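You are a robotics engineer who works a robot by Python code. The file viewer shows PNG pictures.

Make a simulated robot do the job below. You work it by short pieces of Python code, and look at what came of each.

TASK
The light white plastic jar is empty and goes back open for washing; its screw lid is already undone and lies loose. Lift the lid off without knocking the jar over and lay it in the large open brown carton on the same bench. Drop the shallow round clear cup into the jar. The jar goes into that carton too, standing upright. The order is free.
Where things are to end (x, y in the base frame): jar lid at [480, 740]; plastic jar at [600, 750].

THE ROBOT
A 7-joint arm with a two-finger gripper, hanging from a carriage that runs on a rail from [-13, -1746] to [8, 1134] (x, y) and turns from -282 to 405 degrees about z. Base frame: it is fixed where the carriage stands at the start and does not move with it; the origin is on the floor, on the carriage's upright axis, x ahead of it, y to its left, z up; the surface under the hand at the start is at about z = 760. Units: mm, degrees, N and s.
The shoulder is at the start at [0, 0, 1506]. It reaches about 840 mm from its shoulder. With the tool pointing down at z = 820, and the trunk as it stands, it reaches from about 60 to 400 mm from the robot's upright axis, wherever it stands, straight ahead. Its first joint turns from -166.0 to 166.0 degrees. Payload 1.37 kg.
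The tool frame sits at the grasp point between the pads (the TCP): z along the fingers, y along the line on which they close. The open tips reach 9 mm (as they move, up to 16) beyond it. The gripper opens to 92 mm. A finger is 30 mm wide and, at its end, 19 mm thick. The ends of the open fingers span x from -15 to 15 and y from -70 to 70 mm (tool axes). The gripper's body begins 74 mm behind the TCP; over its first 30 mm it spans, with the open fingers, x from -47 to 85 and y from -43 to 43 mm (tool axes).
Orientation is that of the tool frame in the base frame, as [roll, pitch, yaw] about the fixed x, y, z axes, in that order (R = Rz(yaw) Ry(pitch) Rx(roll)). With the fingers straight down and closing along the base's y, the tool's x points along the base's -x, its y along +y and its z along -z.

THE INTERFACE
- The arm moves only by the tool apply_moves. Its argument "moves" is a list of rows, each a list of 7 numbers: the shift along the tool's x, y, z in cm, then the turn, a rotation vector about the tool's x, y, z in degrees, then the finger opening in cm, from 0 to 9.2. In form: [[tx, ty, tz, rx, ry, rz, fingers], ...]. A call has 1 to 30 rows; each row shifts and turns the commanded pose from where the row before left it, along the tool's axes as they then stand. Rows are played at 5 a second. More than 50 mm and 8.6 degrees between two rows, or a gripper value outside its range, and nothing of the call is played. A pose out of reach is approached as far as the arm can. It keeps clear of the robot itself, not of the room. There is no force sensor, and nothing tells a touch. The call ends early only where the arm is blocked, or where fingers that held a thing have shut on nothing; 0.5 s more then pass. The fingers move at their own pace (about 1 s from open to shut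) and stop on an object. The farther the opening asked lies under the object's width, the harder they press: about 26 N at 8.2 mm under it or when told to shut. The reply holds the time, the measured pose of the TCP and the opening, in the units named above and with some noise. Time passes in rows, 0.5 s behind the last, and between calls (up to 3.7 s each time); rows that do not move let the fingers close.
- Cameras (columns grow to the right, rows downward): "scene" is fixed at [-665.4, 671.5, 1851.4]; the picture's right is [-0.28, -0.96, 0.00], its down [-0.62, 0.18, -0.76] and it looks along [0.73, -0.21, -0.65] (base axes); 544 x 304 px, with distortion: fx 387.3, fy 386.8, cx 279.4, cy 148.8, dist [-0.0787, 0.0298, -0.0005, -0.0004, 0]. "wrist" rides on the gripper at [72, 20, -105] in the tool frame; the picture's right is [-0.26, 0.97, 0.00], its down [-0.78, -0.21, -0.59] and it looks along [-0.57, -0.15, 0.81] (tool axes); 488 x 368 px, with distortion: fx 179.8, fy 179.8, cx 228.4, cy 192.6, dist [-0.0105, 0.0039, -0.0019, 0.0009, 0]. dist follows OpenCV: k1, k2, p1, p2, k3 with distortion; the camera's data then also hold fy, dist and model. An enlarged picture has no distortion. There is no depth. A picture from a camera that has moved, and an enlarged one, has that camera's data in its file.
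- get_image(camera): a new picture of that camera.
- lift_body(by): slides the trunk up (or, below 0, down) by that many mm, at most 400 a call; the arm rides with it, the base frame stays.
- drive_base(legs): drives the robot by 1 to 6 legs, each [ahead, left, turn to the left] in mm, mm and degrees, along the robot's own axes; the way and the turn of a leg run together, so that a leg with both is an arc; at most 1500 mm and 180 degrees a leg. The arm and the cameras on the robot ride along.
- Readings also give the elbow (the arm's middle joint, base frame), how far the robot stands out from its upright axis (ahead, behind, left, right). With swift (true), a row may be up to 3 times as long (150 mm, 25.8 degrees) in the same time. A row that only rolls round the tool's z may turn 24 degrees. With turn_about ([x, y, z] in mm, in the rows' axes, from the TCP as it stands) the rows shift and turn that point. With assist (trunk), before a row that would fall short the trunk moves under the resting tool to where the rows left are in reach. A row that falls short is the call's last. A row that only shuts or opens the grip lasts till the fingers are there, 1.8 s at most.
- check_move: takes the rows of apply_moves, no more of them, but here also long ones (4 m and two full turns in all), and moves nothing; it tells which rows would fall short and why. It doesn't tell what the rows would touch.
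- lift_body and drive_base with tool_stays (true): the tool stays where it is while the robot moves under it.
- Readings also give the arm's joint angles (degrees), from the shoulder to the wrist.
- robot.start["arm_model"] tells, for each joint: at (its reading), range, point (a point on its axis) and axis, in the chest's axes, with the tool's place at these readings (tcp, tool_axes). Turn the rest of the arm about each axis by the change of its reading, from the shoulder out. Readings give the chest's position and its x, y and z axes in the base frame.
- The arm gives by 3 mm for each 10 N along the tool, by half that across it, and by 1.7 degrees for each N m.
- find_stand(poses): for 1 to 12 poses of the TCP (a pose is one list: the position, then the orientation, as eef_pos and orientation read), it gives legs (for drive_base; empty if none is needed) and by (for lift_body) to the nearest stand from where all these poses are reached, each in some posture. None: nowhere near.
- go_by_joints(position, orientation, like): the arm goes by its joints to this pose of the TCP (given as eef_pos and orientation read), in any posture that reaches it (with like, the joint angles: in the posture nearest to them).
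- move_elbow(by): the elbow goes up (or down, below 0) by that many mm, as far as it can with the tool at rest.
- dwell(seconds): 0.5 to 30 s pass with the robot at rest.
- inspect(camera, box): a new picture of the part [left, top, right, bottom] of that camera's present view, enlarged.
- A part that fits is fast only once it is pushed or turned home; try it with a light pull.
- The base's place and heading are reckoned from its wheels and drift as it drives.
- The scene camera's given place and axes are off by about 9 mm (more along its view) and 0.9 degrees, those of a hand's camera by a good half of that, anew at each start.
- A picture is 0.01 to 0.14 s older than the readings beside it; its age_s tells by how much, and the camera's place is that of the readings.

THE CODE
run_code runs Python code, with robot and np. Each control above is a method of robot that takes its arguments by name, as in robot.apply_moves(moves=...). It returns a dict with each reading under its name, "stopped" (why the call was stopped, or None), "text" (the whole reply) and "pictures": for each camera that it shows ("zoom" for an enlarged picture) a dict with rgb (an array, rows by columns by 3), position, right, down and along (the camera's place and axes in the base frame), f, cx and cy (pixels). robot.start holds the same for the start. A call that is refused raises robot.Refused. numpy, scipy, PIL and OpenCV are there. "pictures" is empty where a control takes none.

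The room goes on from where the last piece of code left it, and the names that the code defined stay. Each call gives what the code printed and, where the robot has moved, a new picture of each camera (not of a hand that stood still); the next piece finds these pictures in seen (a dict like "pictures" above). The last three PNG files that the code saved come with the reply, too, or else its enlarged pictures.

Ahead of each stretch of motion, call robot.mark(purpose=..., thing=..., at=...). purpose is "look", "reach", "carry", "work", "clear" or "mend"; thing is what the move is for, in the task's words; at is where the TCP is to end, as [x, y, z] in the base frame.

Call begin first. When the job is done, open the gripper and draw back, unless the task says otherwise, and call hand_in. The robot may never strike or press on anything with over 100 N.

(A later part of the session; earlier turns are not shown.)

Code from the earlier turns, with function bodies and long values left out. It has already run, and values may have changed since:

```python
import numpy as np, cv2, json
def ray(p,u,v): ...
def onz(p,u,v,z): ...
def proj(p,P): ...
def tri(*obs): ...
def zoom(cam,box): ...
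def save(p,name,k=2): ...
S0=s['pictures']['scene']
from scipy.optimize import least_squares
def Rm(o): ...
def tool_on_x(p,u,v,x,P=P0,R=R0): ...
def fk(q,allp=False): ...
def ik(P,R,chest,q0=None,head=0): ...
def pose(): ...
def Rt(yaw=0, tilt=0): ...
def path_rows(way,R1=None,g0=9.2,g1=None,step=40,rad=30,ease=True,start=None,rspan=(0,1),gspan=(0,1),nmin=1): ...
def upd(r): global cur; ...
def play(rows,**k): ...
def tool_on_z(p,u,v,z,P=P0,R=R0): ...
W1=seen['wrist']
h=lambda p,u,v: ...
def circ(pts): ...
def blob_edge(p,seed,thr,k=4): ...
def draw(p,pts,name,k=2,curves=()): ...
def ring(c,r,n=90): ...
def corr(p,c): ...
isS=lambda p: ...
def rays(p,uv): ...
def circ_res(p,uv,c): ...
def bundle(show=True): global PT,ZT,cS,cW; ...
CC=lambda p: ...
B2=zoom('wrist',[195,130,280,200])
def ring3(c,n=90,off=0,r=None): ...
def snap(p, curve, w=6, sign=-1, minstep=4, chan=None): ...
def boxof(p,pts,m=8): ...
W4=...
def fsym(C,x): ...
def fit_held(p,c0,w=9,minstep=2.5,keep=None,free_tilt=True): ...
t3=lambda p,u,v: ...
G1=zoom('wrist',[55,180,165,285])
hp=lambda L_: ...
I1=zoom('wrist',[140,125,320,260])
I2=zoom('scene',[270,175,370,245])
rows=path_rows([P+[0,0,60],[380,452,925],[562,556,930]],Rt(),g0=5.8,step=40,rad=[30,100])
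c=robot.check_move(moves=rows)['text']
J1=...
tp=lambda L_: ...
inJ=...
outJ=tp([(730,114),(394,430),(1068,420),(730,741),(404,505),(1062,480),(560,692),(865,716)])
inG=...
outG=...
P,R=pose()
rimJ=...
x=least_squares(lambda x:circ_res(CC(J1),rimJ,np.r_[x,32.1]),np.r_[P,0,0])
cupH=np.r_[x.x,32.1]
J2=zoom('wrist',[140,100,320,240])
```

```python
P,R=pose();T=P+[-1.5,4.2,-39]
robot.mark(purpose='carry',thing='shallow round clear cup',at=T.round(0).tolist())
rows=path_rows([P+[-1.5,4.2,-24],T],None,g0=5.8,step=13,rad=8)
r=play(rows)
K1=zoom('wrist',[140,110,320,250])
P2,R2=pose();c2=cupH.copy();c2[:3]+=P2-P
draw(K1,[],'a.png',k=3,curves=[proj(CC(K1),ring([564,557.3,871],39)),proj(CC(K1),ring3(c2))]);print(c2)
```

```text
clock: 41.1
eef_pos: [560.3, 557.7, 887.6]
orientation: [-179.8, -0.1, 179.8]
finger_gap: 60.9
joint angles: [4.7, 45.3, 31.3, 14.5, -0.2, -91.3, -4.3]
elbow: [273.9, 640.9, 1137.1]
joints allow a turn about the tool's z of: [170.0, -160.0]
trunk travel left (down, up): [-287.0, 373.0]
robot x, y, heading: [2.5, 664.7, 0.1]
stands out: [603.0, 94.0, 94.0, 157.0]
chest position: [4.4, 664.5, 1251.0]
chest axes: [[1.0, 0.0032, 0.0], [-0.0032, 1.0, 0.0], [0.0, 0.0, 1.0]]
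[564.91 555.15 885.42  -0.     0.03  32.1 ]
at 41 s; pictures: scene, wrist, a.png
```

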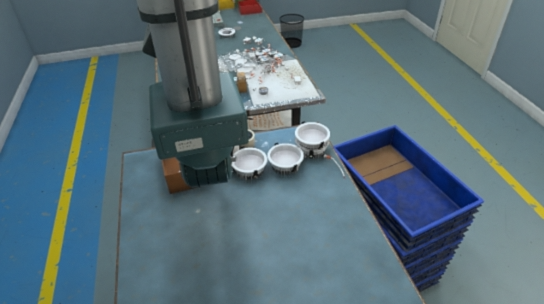

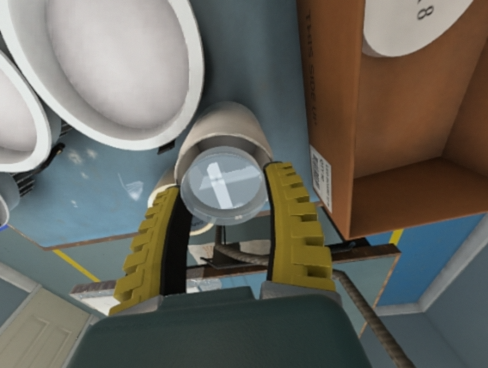

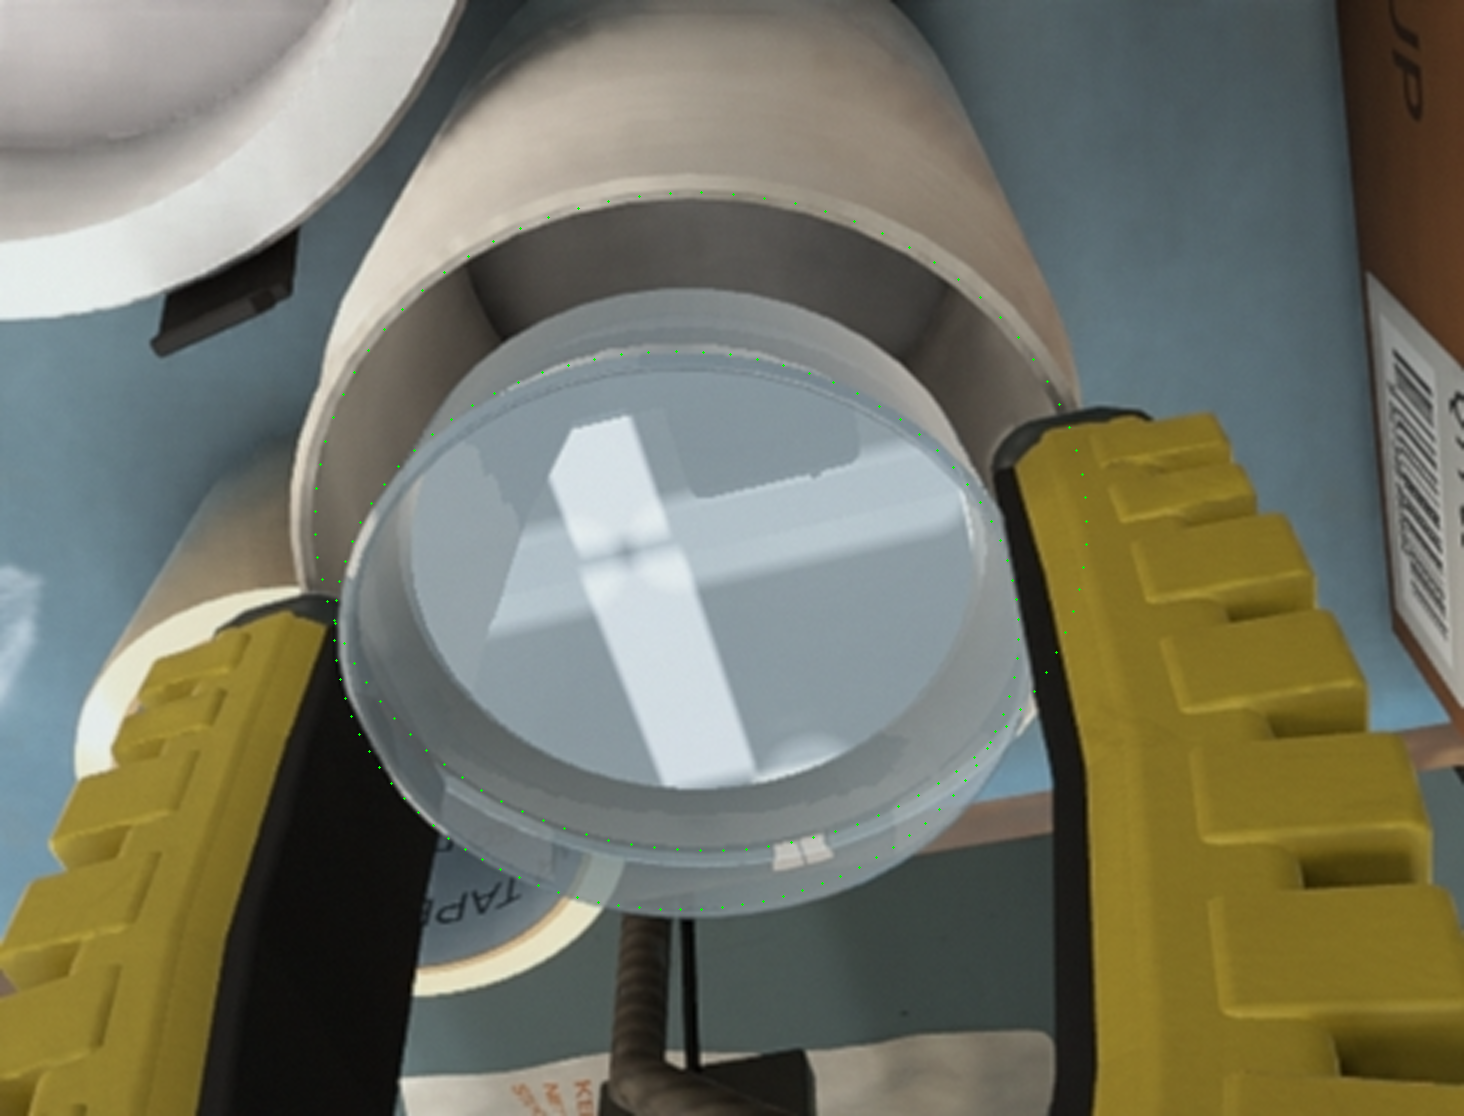

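```python
robot.mark(purpose='clear',thing='shallow round clear cup',at=[560,558,888])
r=play([[0,0,0,0,0,0,9.2]])
M1=zoom('wrist',[140,90,320,230])
draw(M1,[],'a.png',k=3,curves=[proj(CC(M1),ring([564,557.3,871],39))])
```

```text
clock: 41.8
eef_pos: [560.4, 557.7, 887.5]
orientation: [-179.8, -0.1, 179.8]
finger_gap: 92.0
joint angles: [4.7, 45.4, 31.3, 14.5, -0.2, -91.3, -4.3]
elbow: [273.9, 640.9, 1137.1]
joints allow a turn about the tool's z of: [170.0, -160.0]
trunk travel left (down, up): [-287.0, 373.0]
robot x, y, heading: [2.5, 664.7, 0.1]
stands out: [603.0, 94.0, 94.0, 178.0]
chest position: [4.4, 664.6, 1251.0]
chest axes: [[1.0, 0.0032, 0.0], [-0.0032, 1.0, 0.0], [0.0, 0.0, 1.0]]
at 42 s; pictures: scene, wrist, a.png
```

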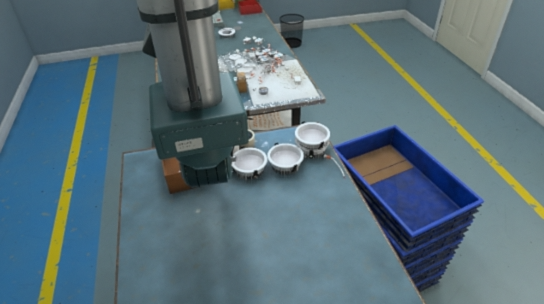

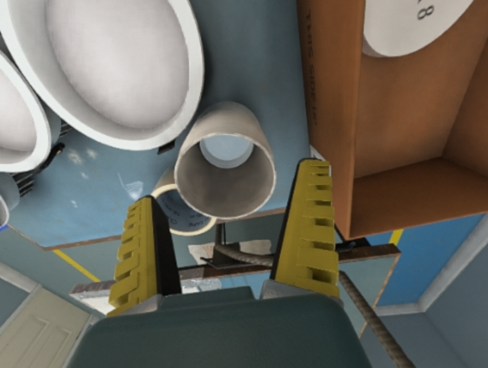

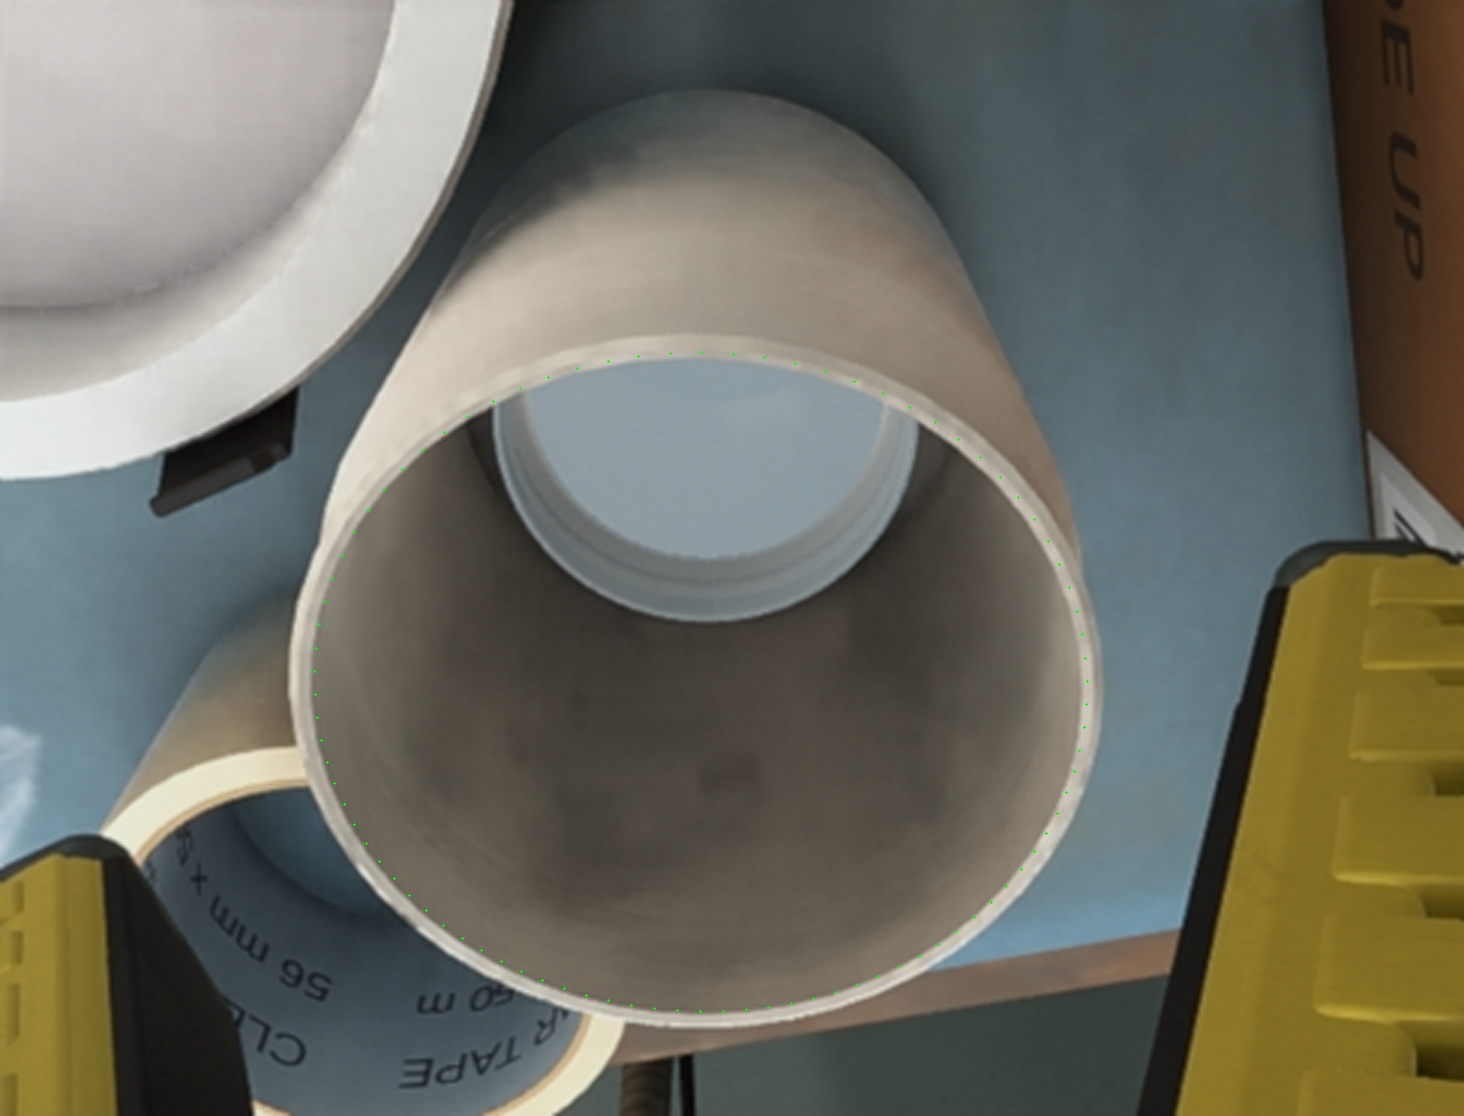

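```python
Rj=Rt(0,10);Gj=np.array([564,558.5,863.5])
robot.mark(purpose='reach',thing='plastic jar',at=Gj.tolist())
rows=path_rows([Gj],Rj,g0=9.2,step=11)+[[0,0,0,0,0,0,7.2]]
later=path_rows([[565,563,995],[600,751,995],[600,751,867]],Rj,g0=7.2,step=35,start=(Gj,Rj))
c=robot.check_move(moves=rows+later)['text'];print(c,len(rows),len(later))
if 'every row' in c:
    r=play(rows)
    N1=zoom('wrist',[130,90,330,260]);Pg,Rgj=pose()
    draw(N1,[],'a.png',k=3,curves=[proj(CC(N1),ring([564,557.3,871],39))])
```

```text
every row is in reach 5 14
clock: 44.2
eef_pos: [563.8, 560.5, 862.2]
orientation: [-179.9, 9.8, -179.8]
finger_gap: 80.8
joint angles: [5.0, 28.7, 42.4, 23.3, 0.8, -84.6, -5.0]
elbow: [238.9, 648.0, 1094.4]
joints allow a turn about the tool's z of: [170.0, -160.0]
trunk travel left (down, up): [-287.0, 373.0]
robot x, y, heading: [2.5, 664.7, 0.1]
stands out: [589.0, 94.0, 94.0, 165.0]
chest position: [4.3, 664.6, 1251.0]
chest axes: [[1.0, 0.0032, -0.0001], [-0.0032, 1.0, 0.0], [0.0001, 0.0, 1.0]]
at 44 s; pictures: scene, wrist, a.png
```

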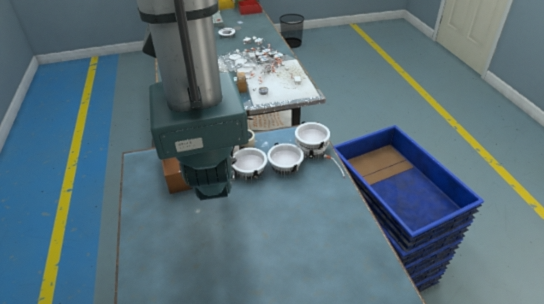

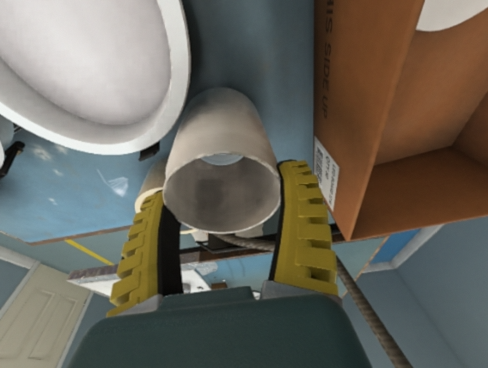

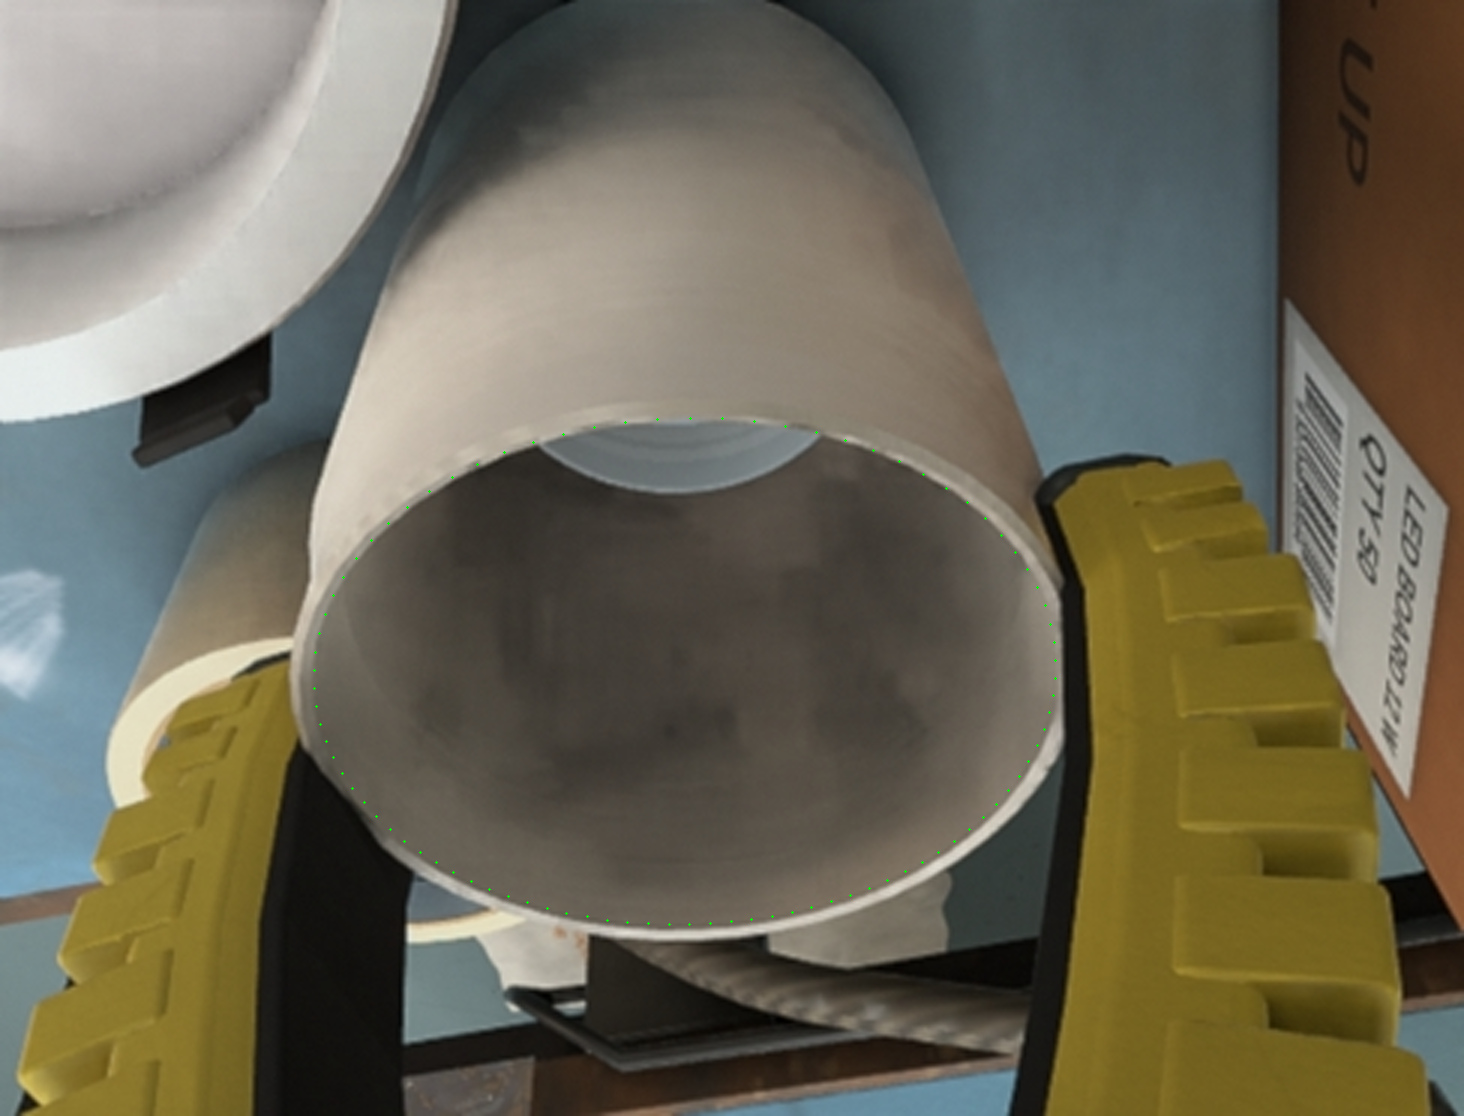

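```python
o,d1=ray(*t3(S0,520,240));_,d2=ray(*t3(S0,470,0));nrm=np.cross(d1,d2)
cab=[]
for p,uv in [(W1,(460,365)),(W1,(410,305)),(W1,(378,258)),(W4,(475,362)),(W4,(420,300))]:
    o2,d=ray(CC(p),*uv);X=o2+d*((o-o2)@nrm)/(d@nrm);cab.append(X);print('cable',X)
if min(c[0] for c in cab)>720:
    robot.mark(purpose='carry',thing='plastic jar',at=[600,753,866])
    P,R=pose()
    rows=path_rows([P+[2,6,140],[600,753,1002],[600,753,885]],None,g0=7.2,step=30,rad=35)
    c=robot.check_move(moves=rows)['text'];print(c,len(rows))
    if 'every row' in c:
        r=play(rows)
        O1=zoom('wrist',[130,90,330,260]);P2,R2=pose()
        jc=P2+R2@(Rgj.T@(np.array([564,557.3,871])-Pg));print(jc)
        draw(O1,[],'a.png',k=3,curves=[proj(CC(O1),ring(jc,39))])
```

```text
cable [ 871.79  735.62 1211.57]
cable [ 884.1   735.22 1106.59]
cable [867.39 733.51 990.6 ]
cable [ 845.96  732.9  1021.68]
cable [884.44 733.9  953.94]
every row is in reach 16
clock: 47.9
eef_pos: [598.7, 752.2, 887.2]
orientation: [-179.9, 9.8, -179.8]
finger_gap: 80.8
joint angles: [-15.0, 44.1, 29.9, 18.2, -2.6, -82.6, 15.1]
elbow: [266.5, 732.5, 1130.4]
joints allow a turn about the tool's z of: [150.0, -180.0]
trunk travel left (down, up): [-287.0, 373.0]
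robot x, y, heading: [2.5, 664.7, 0.1]
stands out: [627.0, 94.0, 186.0, 94.0]
chest position: [4.4, 664.5, 1251.0]
chest axes: [[1.0, 0.0032, 0.0], [-0.0032, 1.0, 0.0], [0.0, 0.0, 1.0]]
[598.9 749.  896. ]
at 48 s; pictures: scene, wrist, a.png
```

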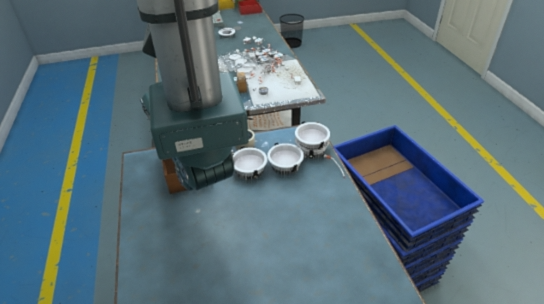

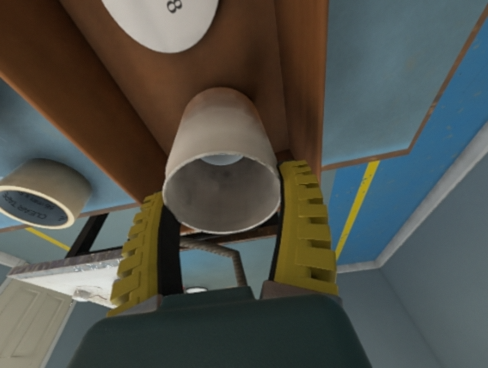

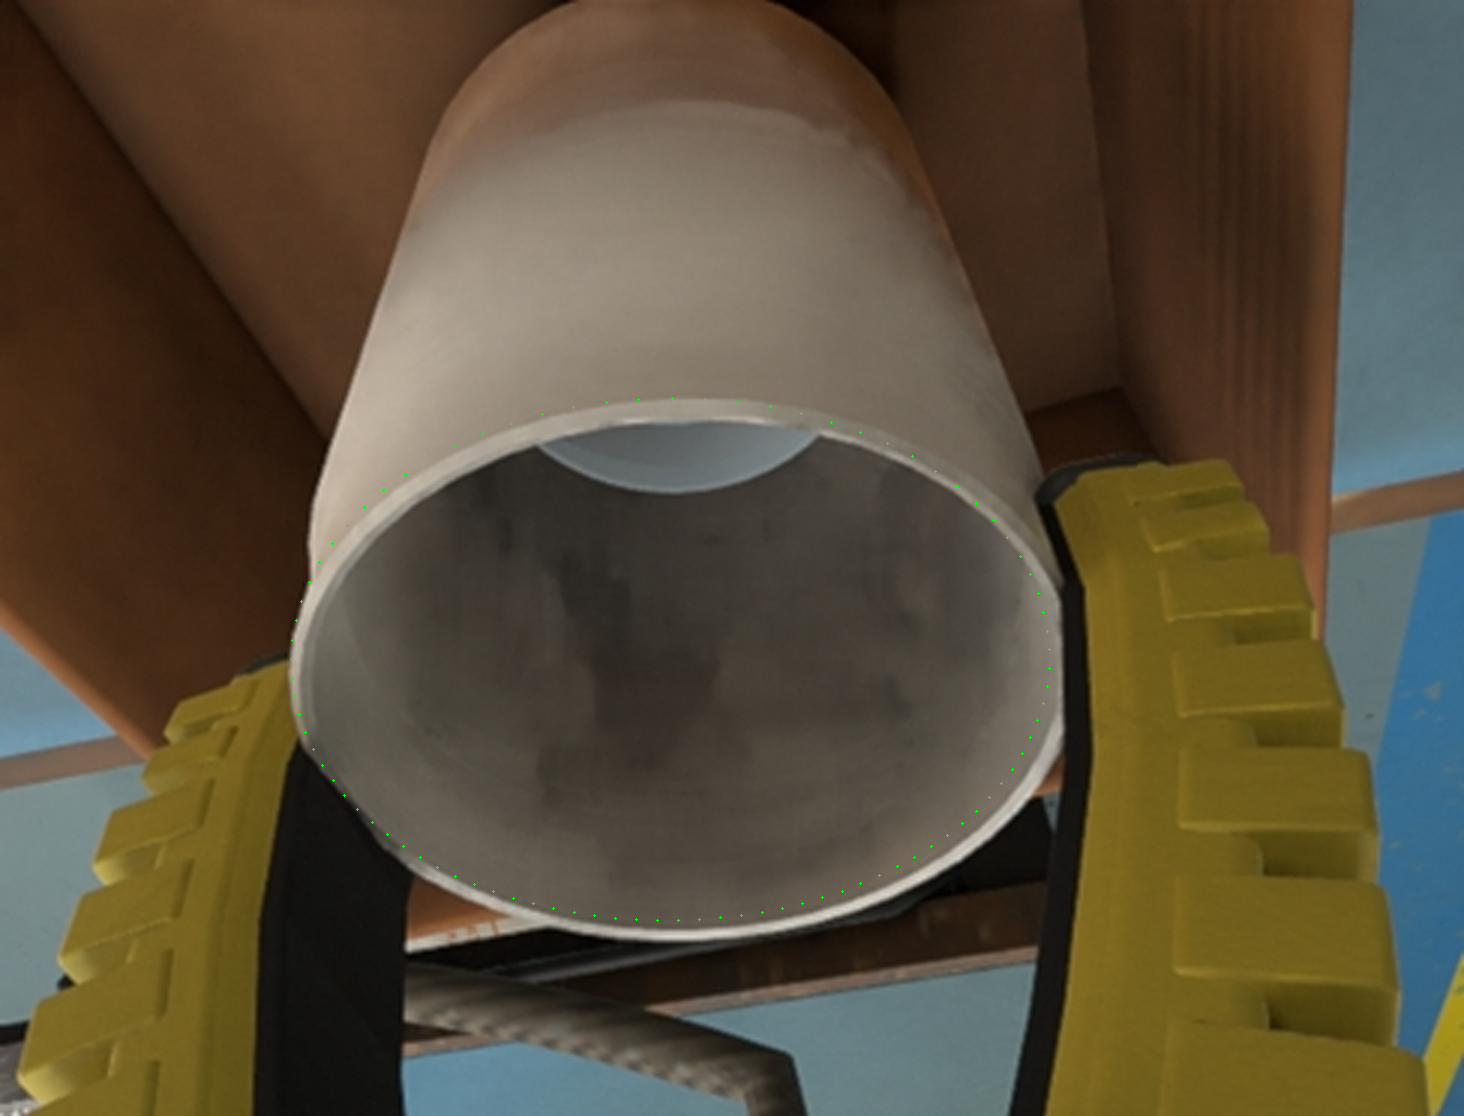

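```python
P,R=pose()
dz=((P[2]-Pg[2])+(O1['position'][2]-N1['position'][2]))/2-3.3;print(dz)
T=P+[0.8,-.5,-dz]
robot.mark(purpose='carry',thing='plastic jar',at=T.round(0).tolist())
r=play(path_rows([T],None,g0=7.2,step=9))
O2=zoom('wrist',[130,90,330,260])
if not r['stopped']:
    robot.mark(purpose='clear',thing='plastic jar',at=[545,745,975])
    P,R=pose()
    rows=[[0,0,0,0,0,0,9.0]]+path_rows([P+[-4,0,50],[545,745,975]],None,g0=9.0,step=28,rad=20)
    print(robot.check_move(moves=rows)['text'])
    r=play(rows)
    Q1=zoom('wrist',[110,0,350,200])
    draw(Q1,[],'a.png',k=3,curves=[proj(CC(Q1),ring([600,750,874.5],41)),proj(CC(Q1),ring([480,740,785],44)),proj(CC(Q1),[PT[k] for k in('cNL','cNR','cFL','cFR')])])
```

```text
21.249999999999954
clock: 49.1
eef_pos: [599.7, 752.0, 867.4]
orientation: [180.0, 9.7, -179.9]
finger_gap: 80.8
joint angles: [-14.8, 45.4, 26.1, 17.3, -2.6, -79.3, 15.1]
elbow: [266.3, 732.7, 1125.0]
joints allow a turn about the tool's z of: [150.0, -180.0]
trunk travel left (down, up): [-287.0, 373.0]
robot x, y, heading: [2.5, 664.7, 0.1]
stands out: [627.0, 94.0, 185.0, 94.0]
chest position: [4.4, 664.5, 1251.0]
chest axes: [[1.0, 0.0032, 0.0], [-0.0032, 1.0, -0.0001], [0.0, 0.0001, 1.0]]
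every row is in reach
clock: 51.4
eef_pos: [544.9, 745.3, 973.6]
orientation: [-179.9, 9.8, -179.8]
finger_gap: 89.8
joint angles: [-15.8, 23.6, 55.9, 32.5, -2.8, -102.6, 15.0]
elbow: [221.0, 723.6, 1113.7]
joints allow a turn about the tool's z of: [150.0, -180.0]
trunk travel left (down, up): [-287.0, 373.0]
robot x, y, heading: [2.5, 664.7, 0.1]
stands out: [572.0, 94.0, 180.0, 94.0]
chest position: [4.5, 664.6, 1251.0]
chest axes: [[1.0, 0.0032, 0.0001], [-0.0032, 1.0, 0.0], [-0.0001, 0.0, 1.0]]
at 51 s; pictures: scene, wrist, a.png
```

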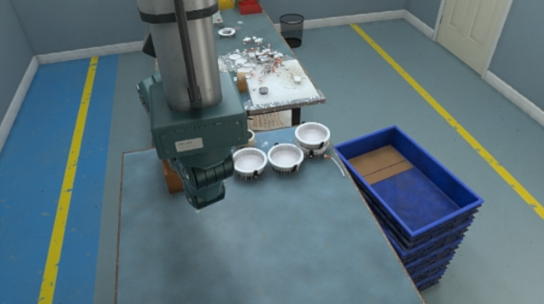

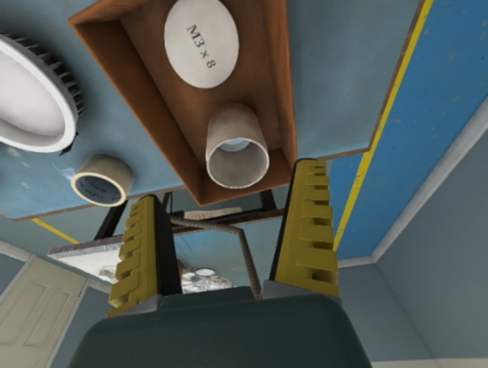

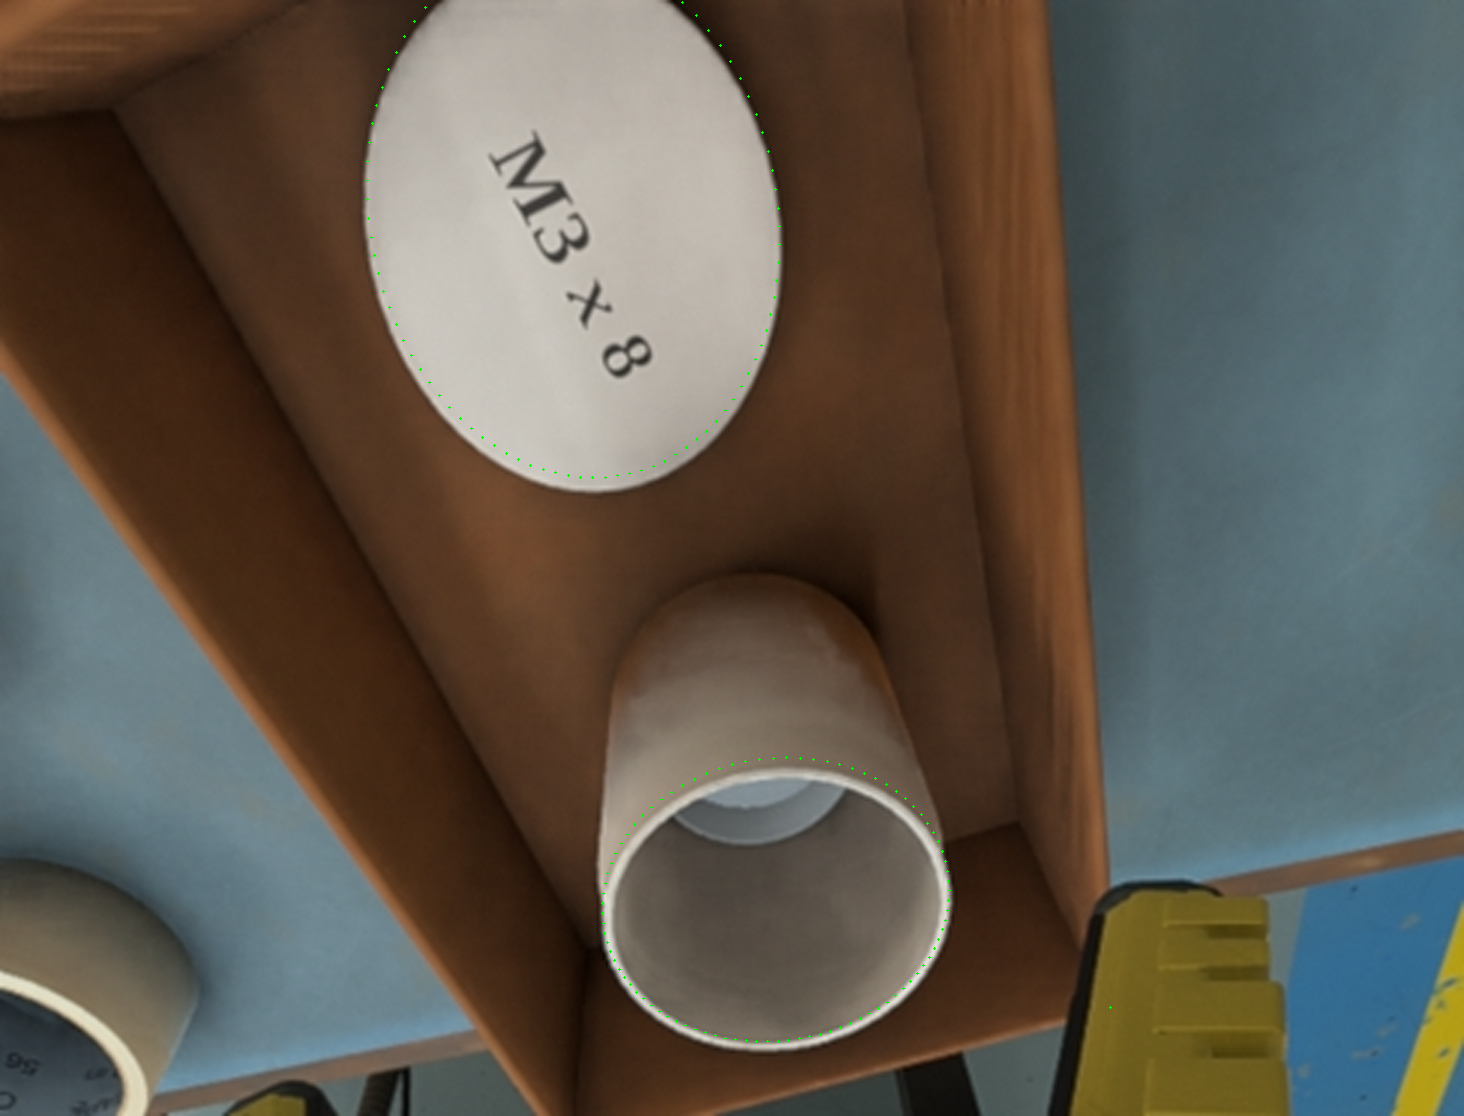

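```python
Wf=robot.get_image(camera='wrist')['pictures']['wrist']
print('jar',circ([onz(CC(Q1),*p,875) for p in snap(Q1,proj(CC(Q1),ring([602,750,875],41)),w=3)]))
print('lid',circ([onz(CC(Q1),*p,785) for p in snap(Q1,proj(CC(Q1),ring([482,739,785],44)),w=5)]))
print('tape before',circ([onz(*h(CC(B2),*p),818) for p in [(160,580),(310,460),(310,712),(205,495),(205,672),(420,670)]]))
print('tape now',circ([onz(CC(Wf),*p,818) for p in [(70,181),(88,171),(127,197),(108,207),(85,201),(112,178)]]))
print('carton corner',onz(CC(Wf),68,20,862.6),PT['cNR'],onz(CC(Wf),199,206,864),PT['cFR'])
Sf=zoom('scene',[200,105,345,187]);save(Sf,'a.png')
```

```text
jar (array([602.5, 749.6]), np.float64(82.7), np.float64(0.11))
lid (array([482.3, 739.1]), np.float64(89.5), np.float64(0.06))
tape before (array([627.4, 479.7]), np.float64(89.5), np.float64(0.44))
tape now (array([628.8, 478.1]), np.float64(97.2), np.float64(1.06))
carton corner [430.73 649.5  862.6 ] [430.16 648.67 862.65] [676.46 664.71 864.  ] [675.37 665.38 864.43]
at 51 s; pictures: a.png
```

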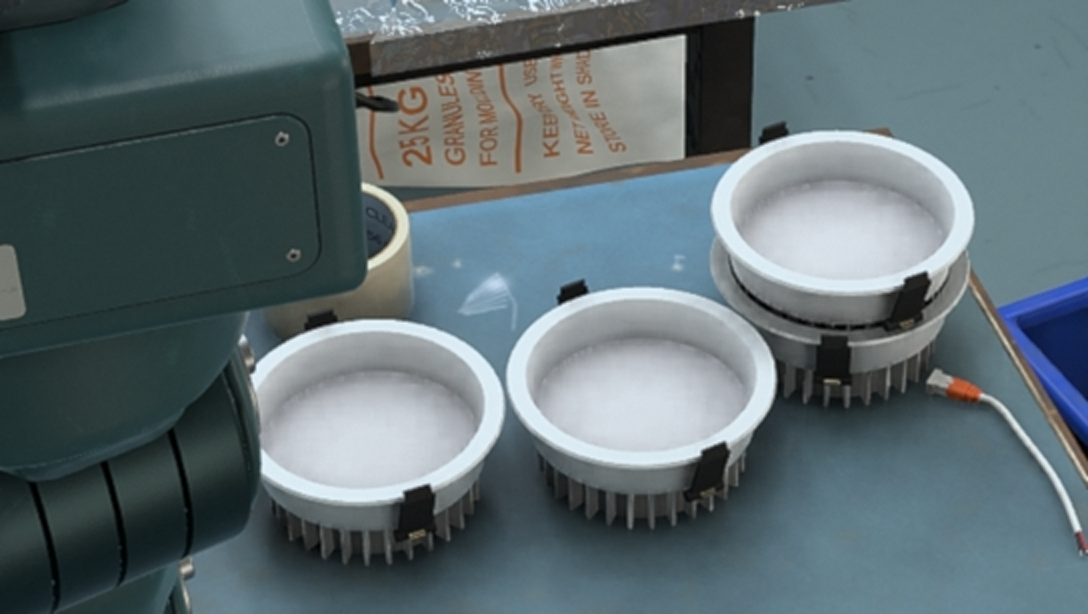

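Request:
hand_in()

```text
Handed in.
```

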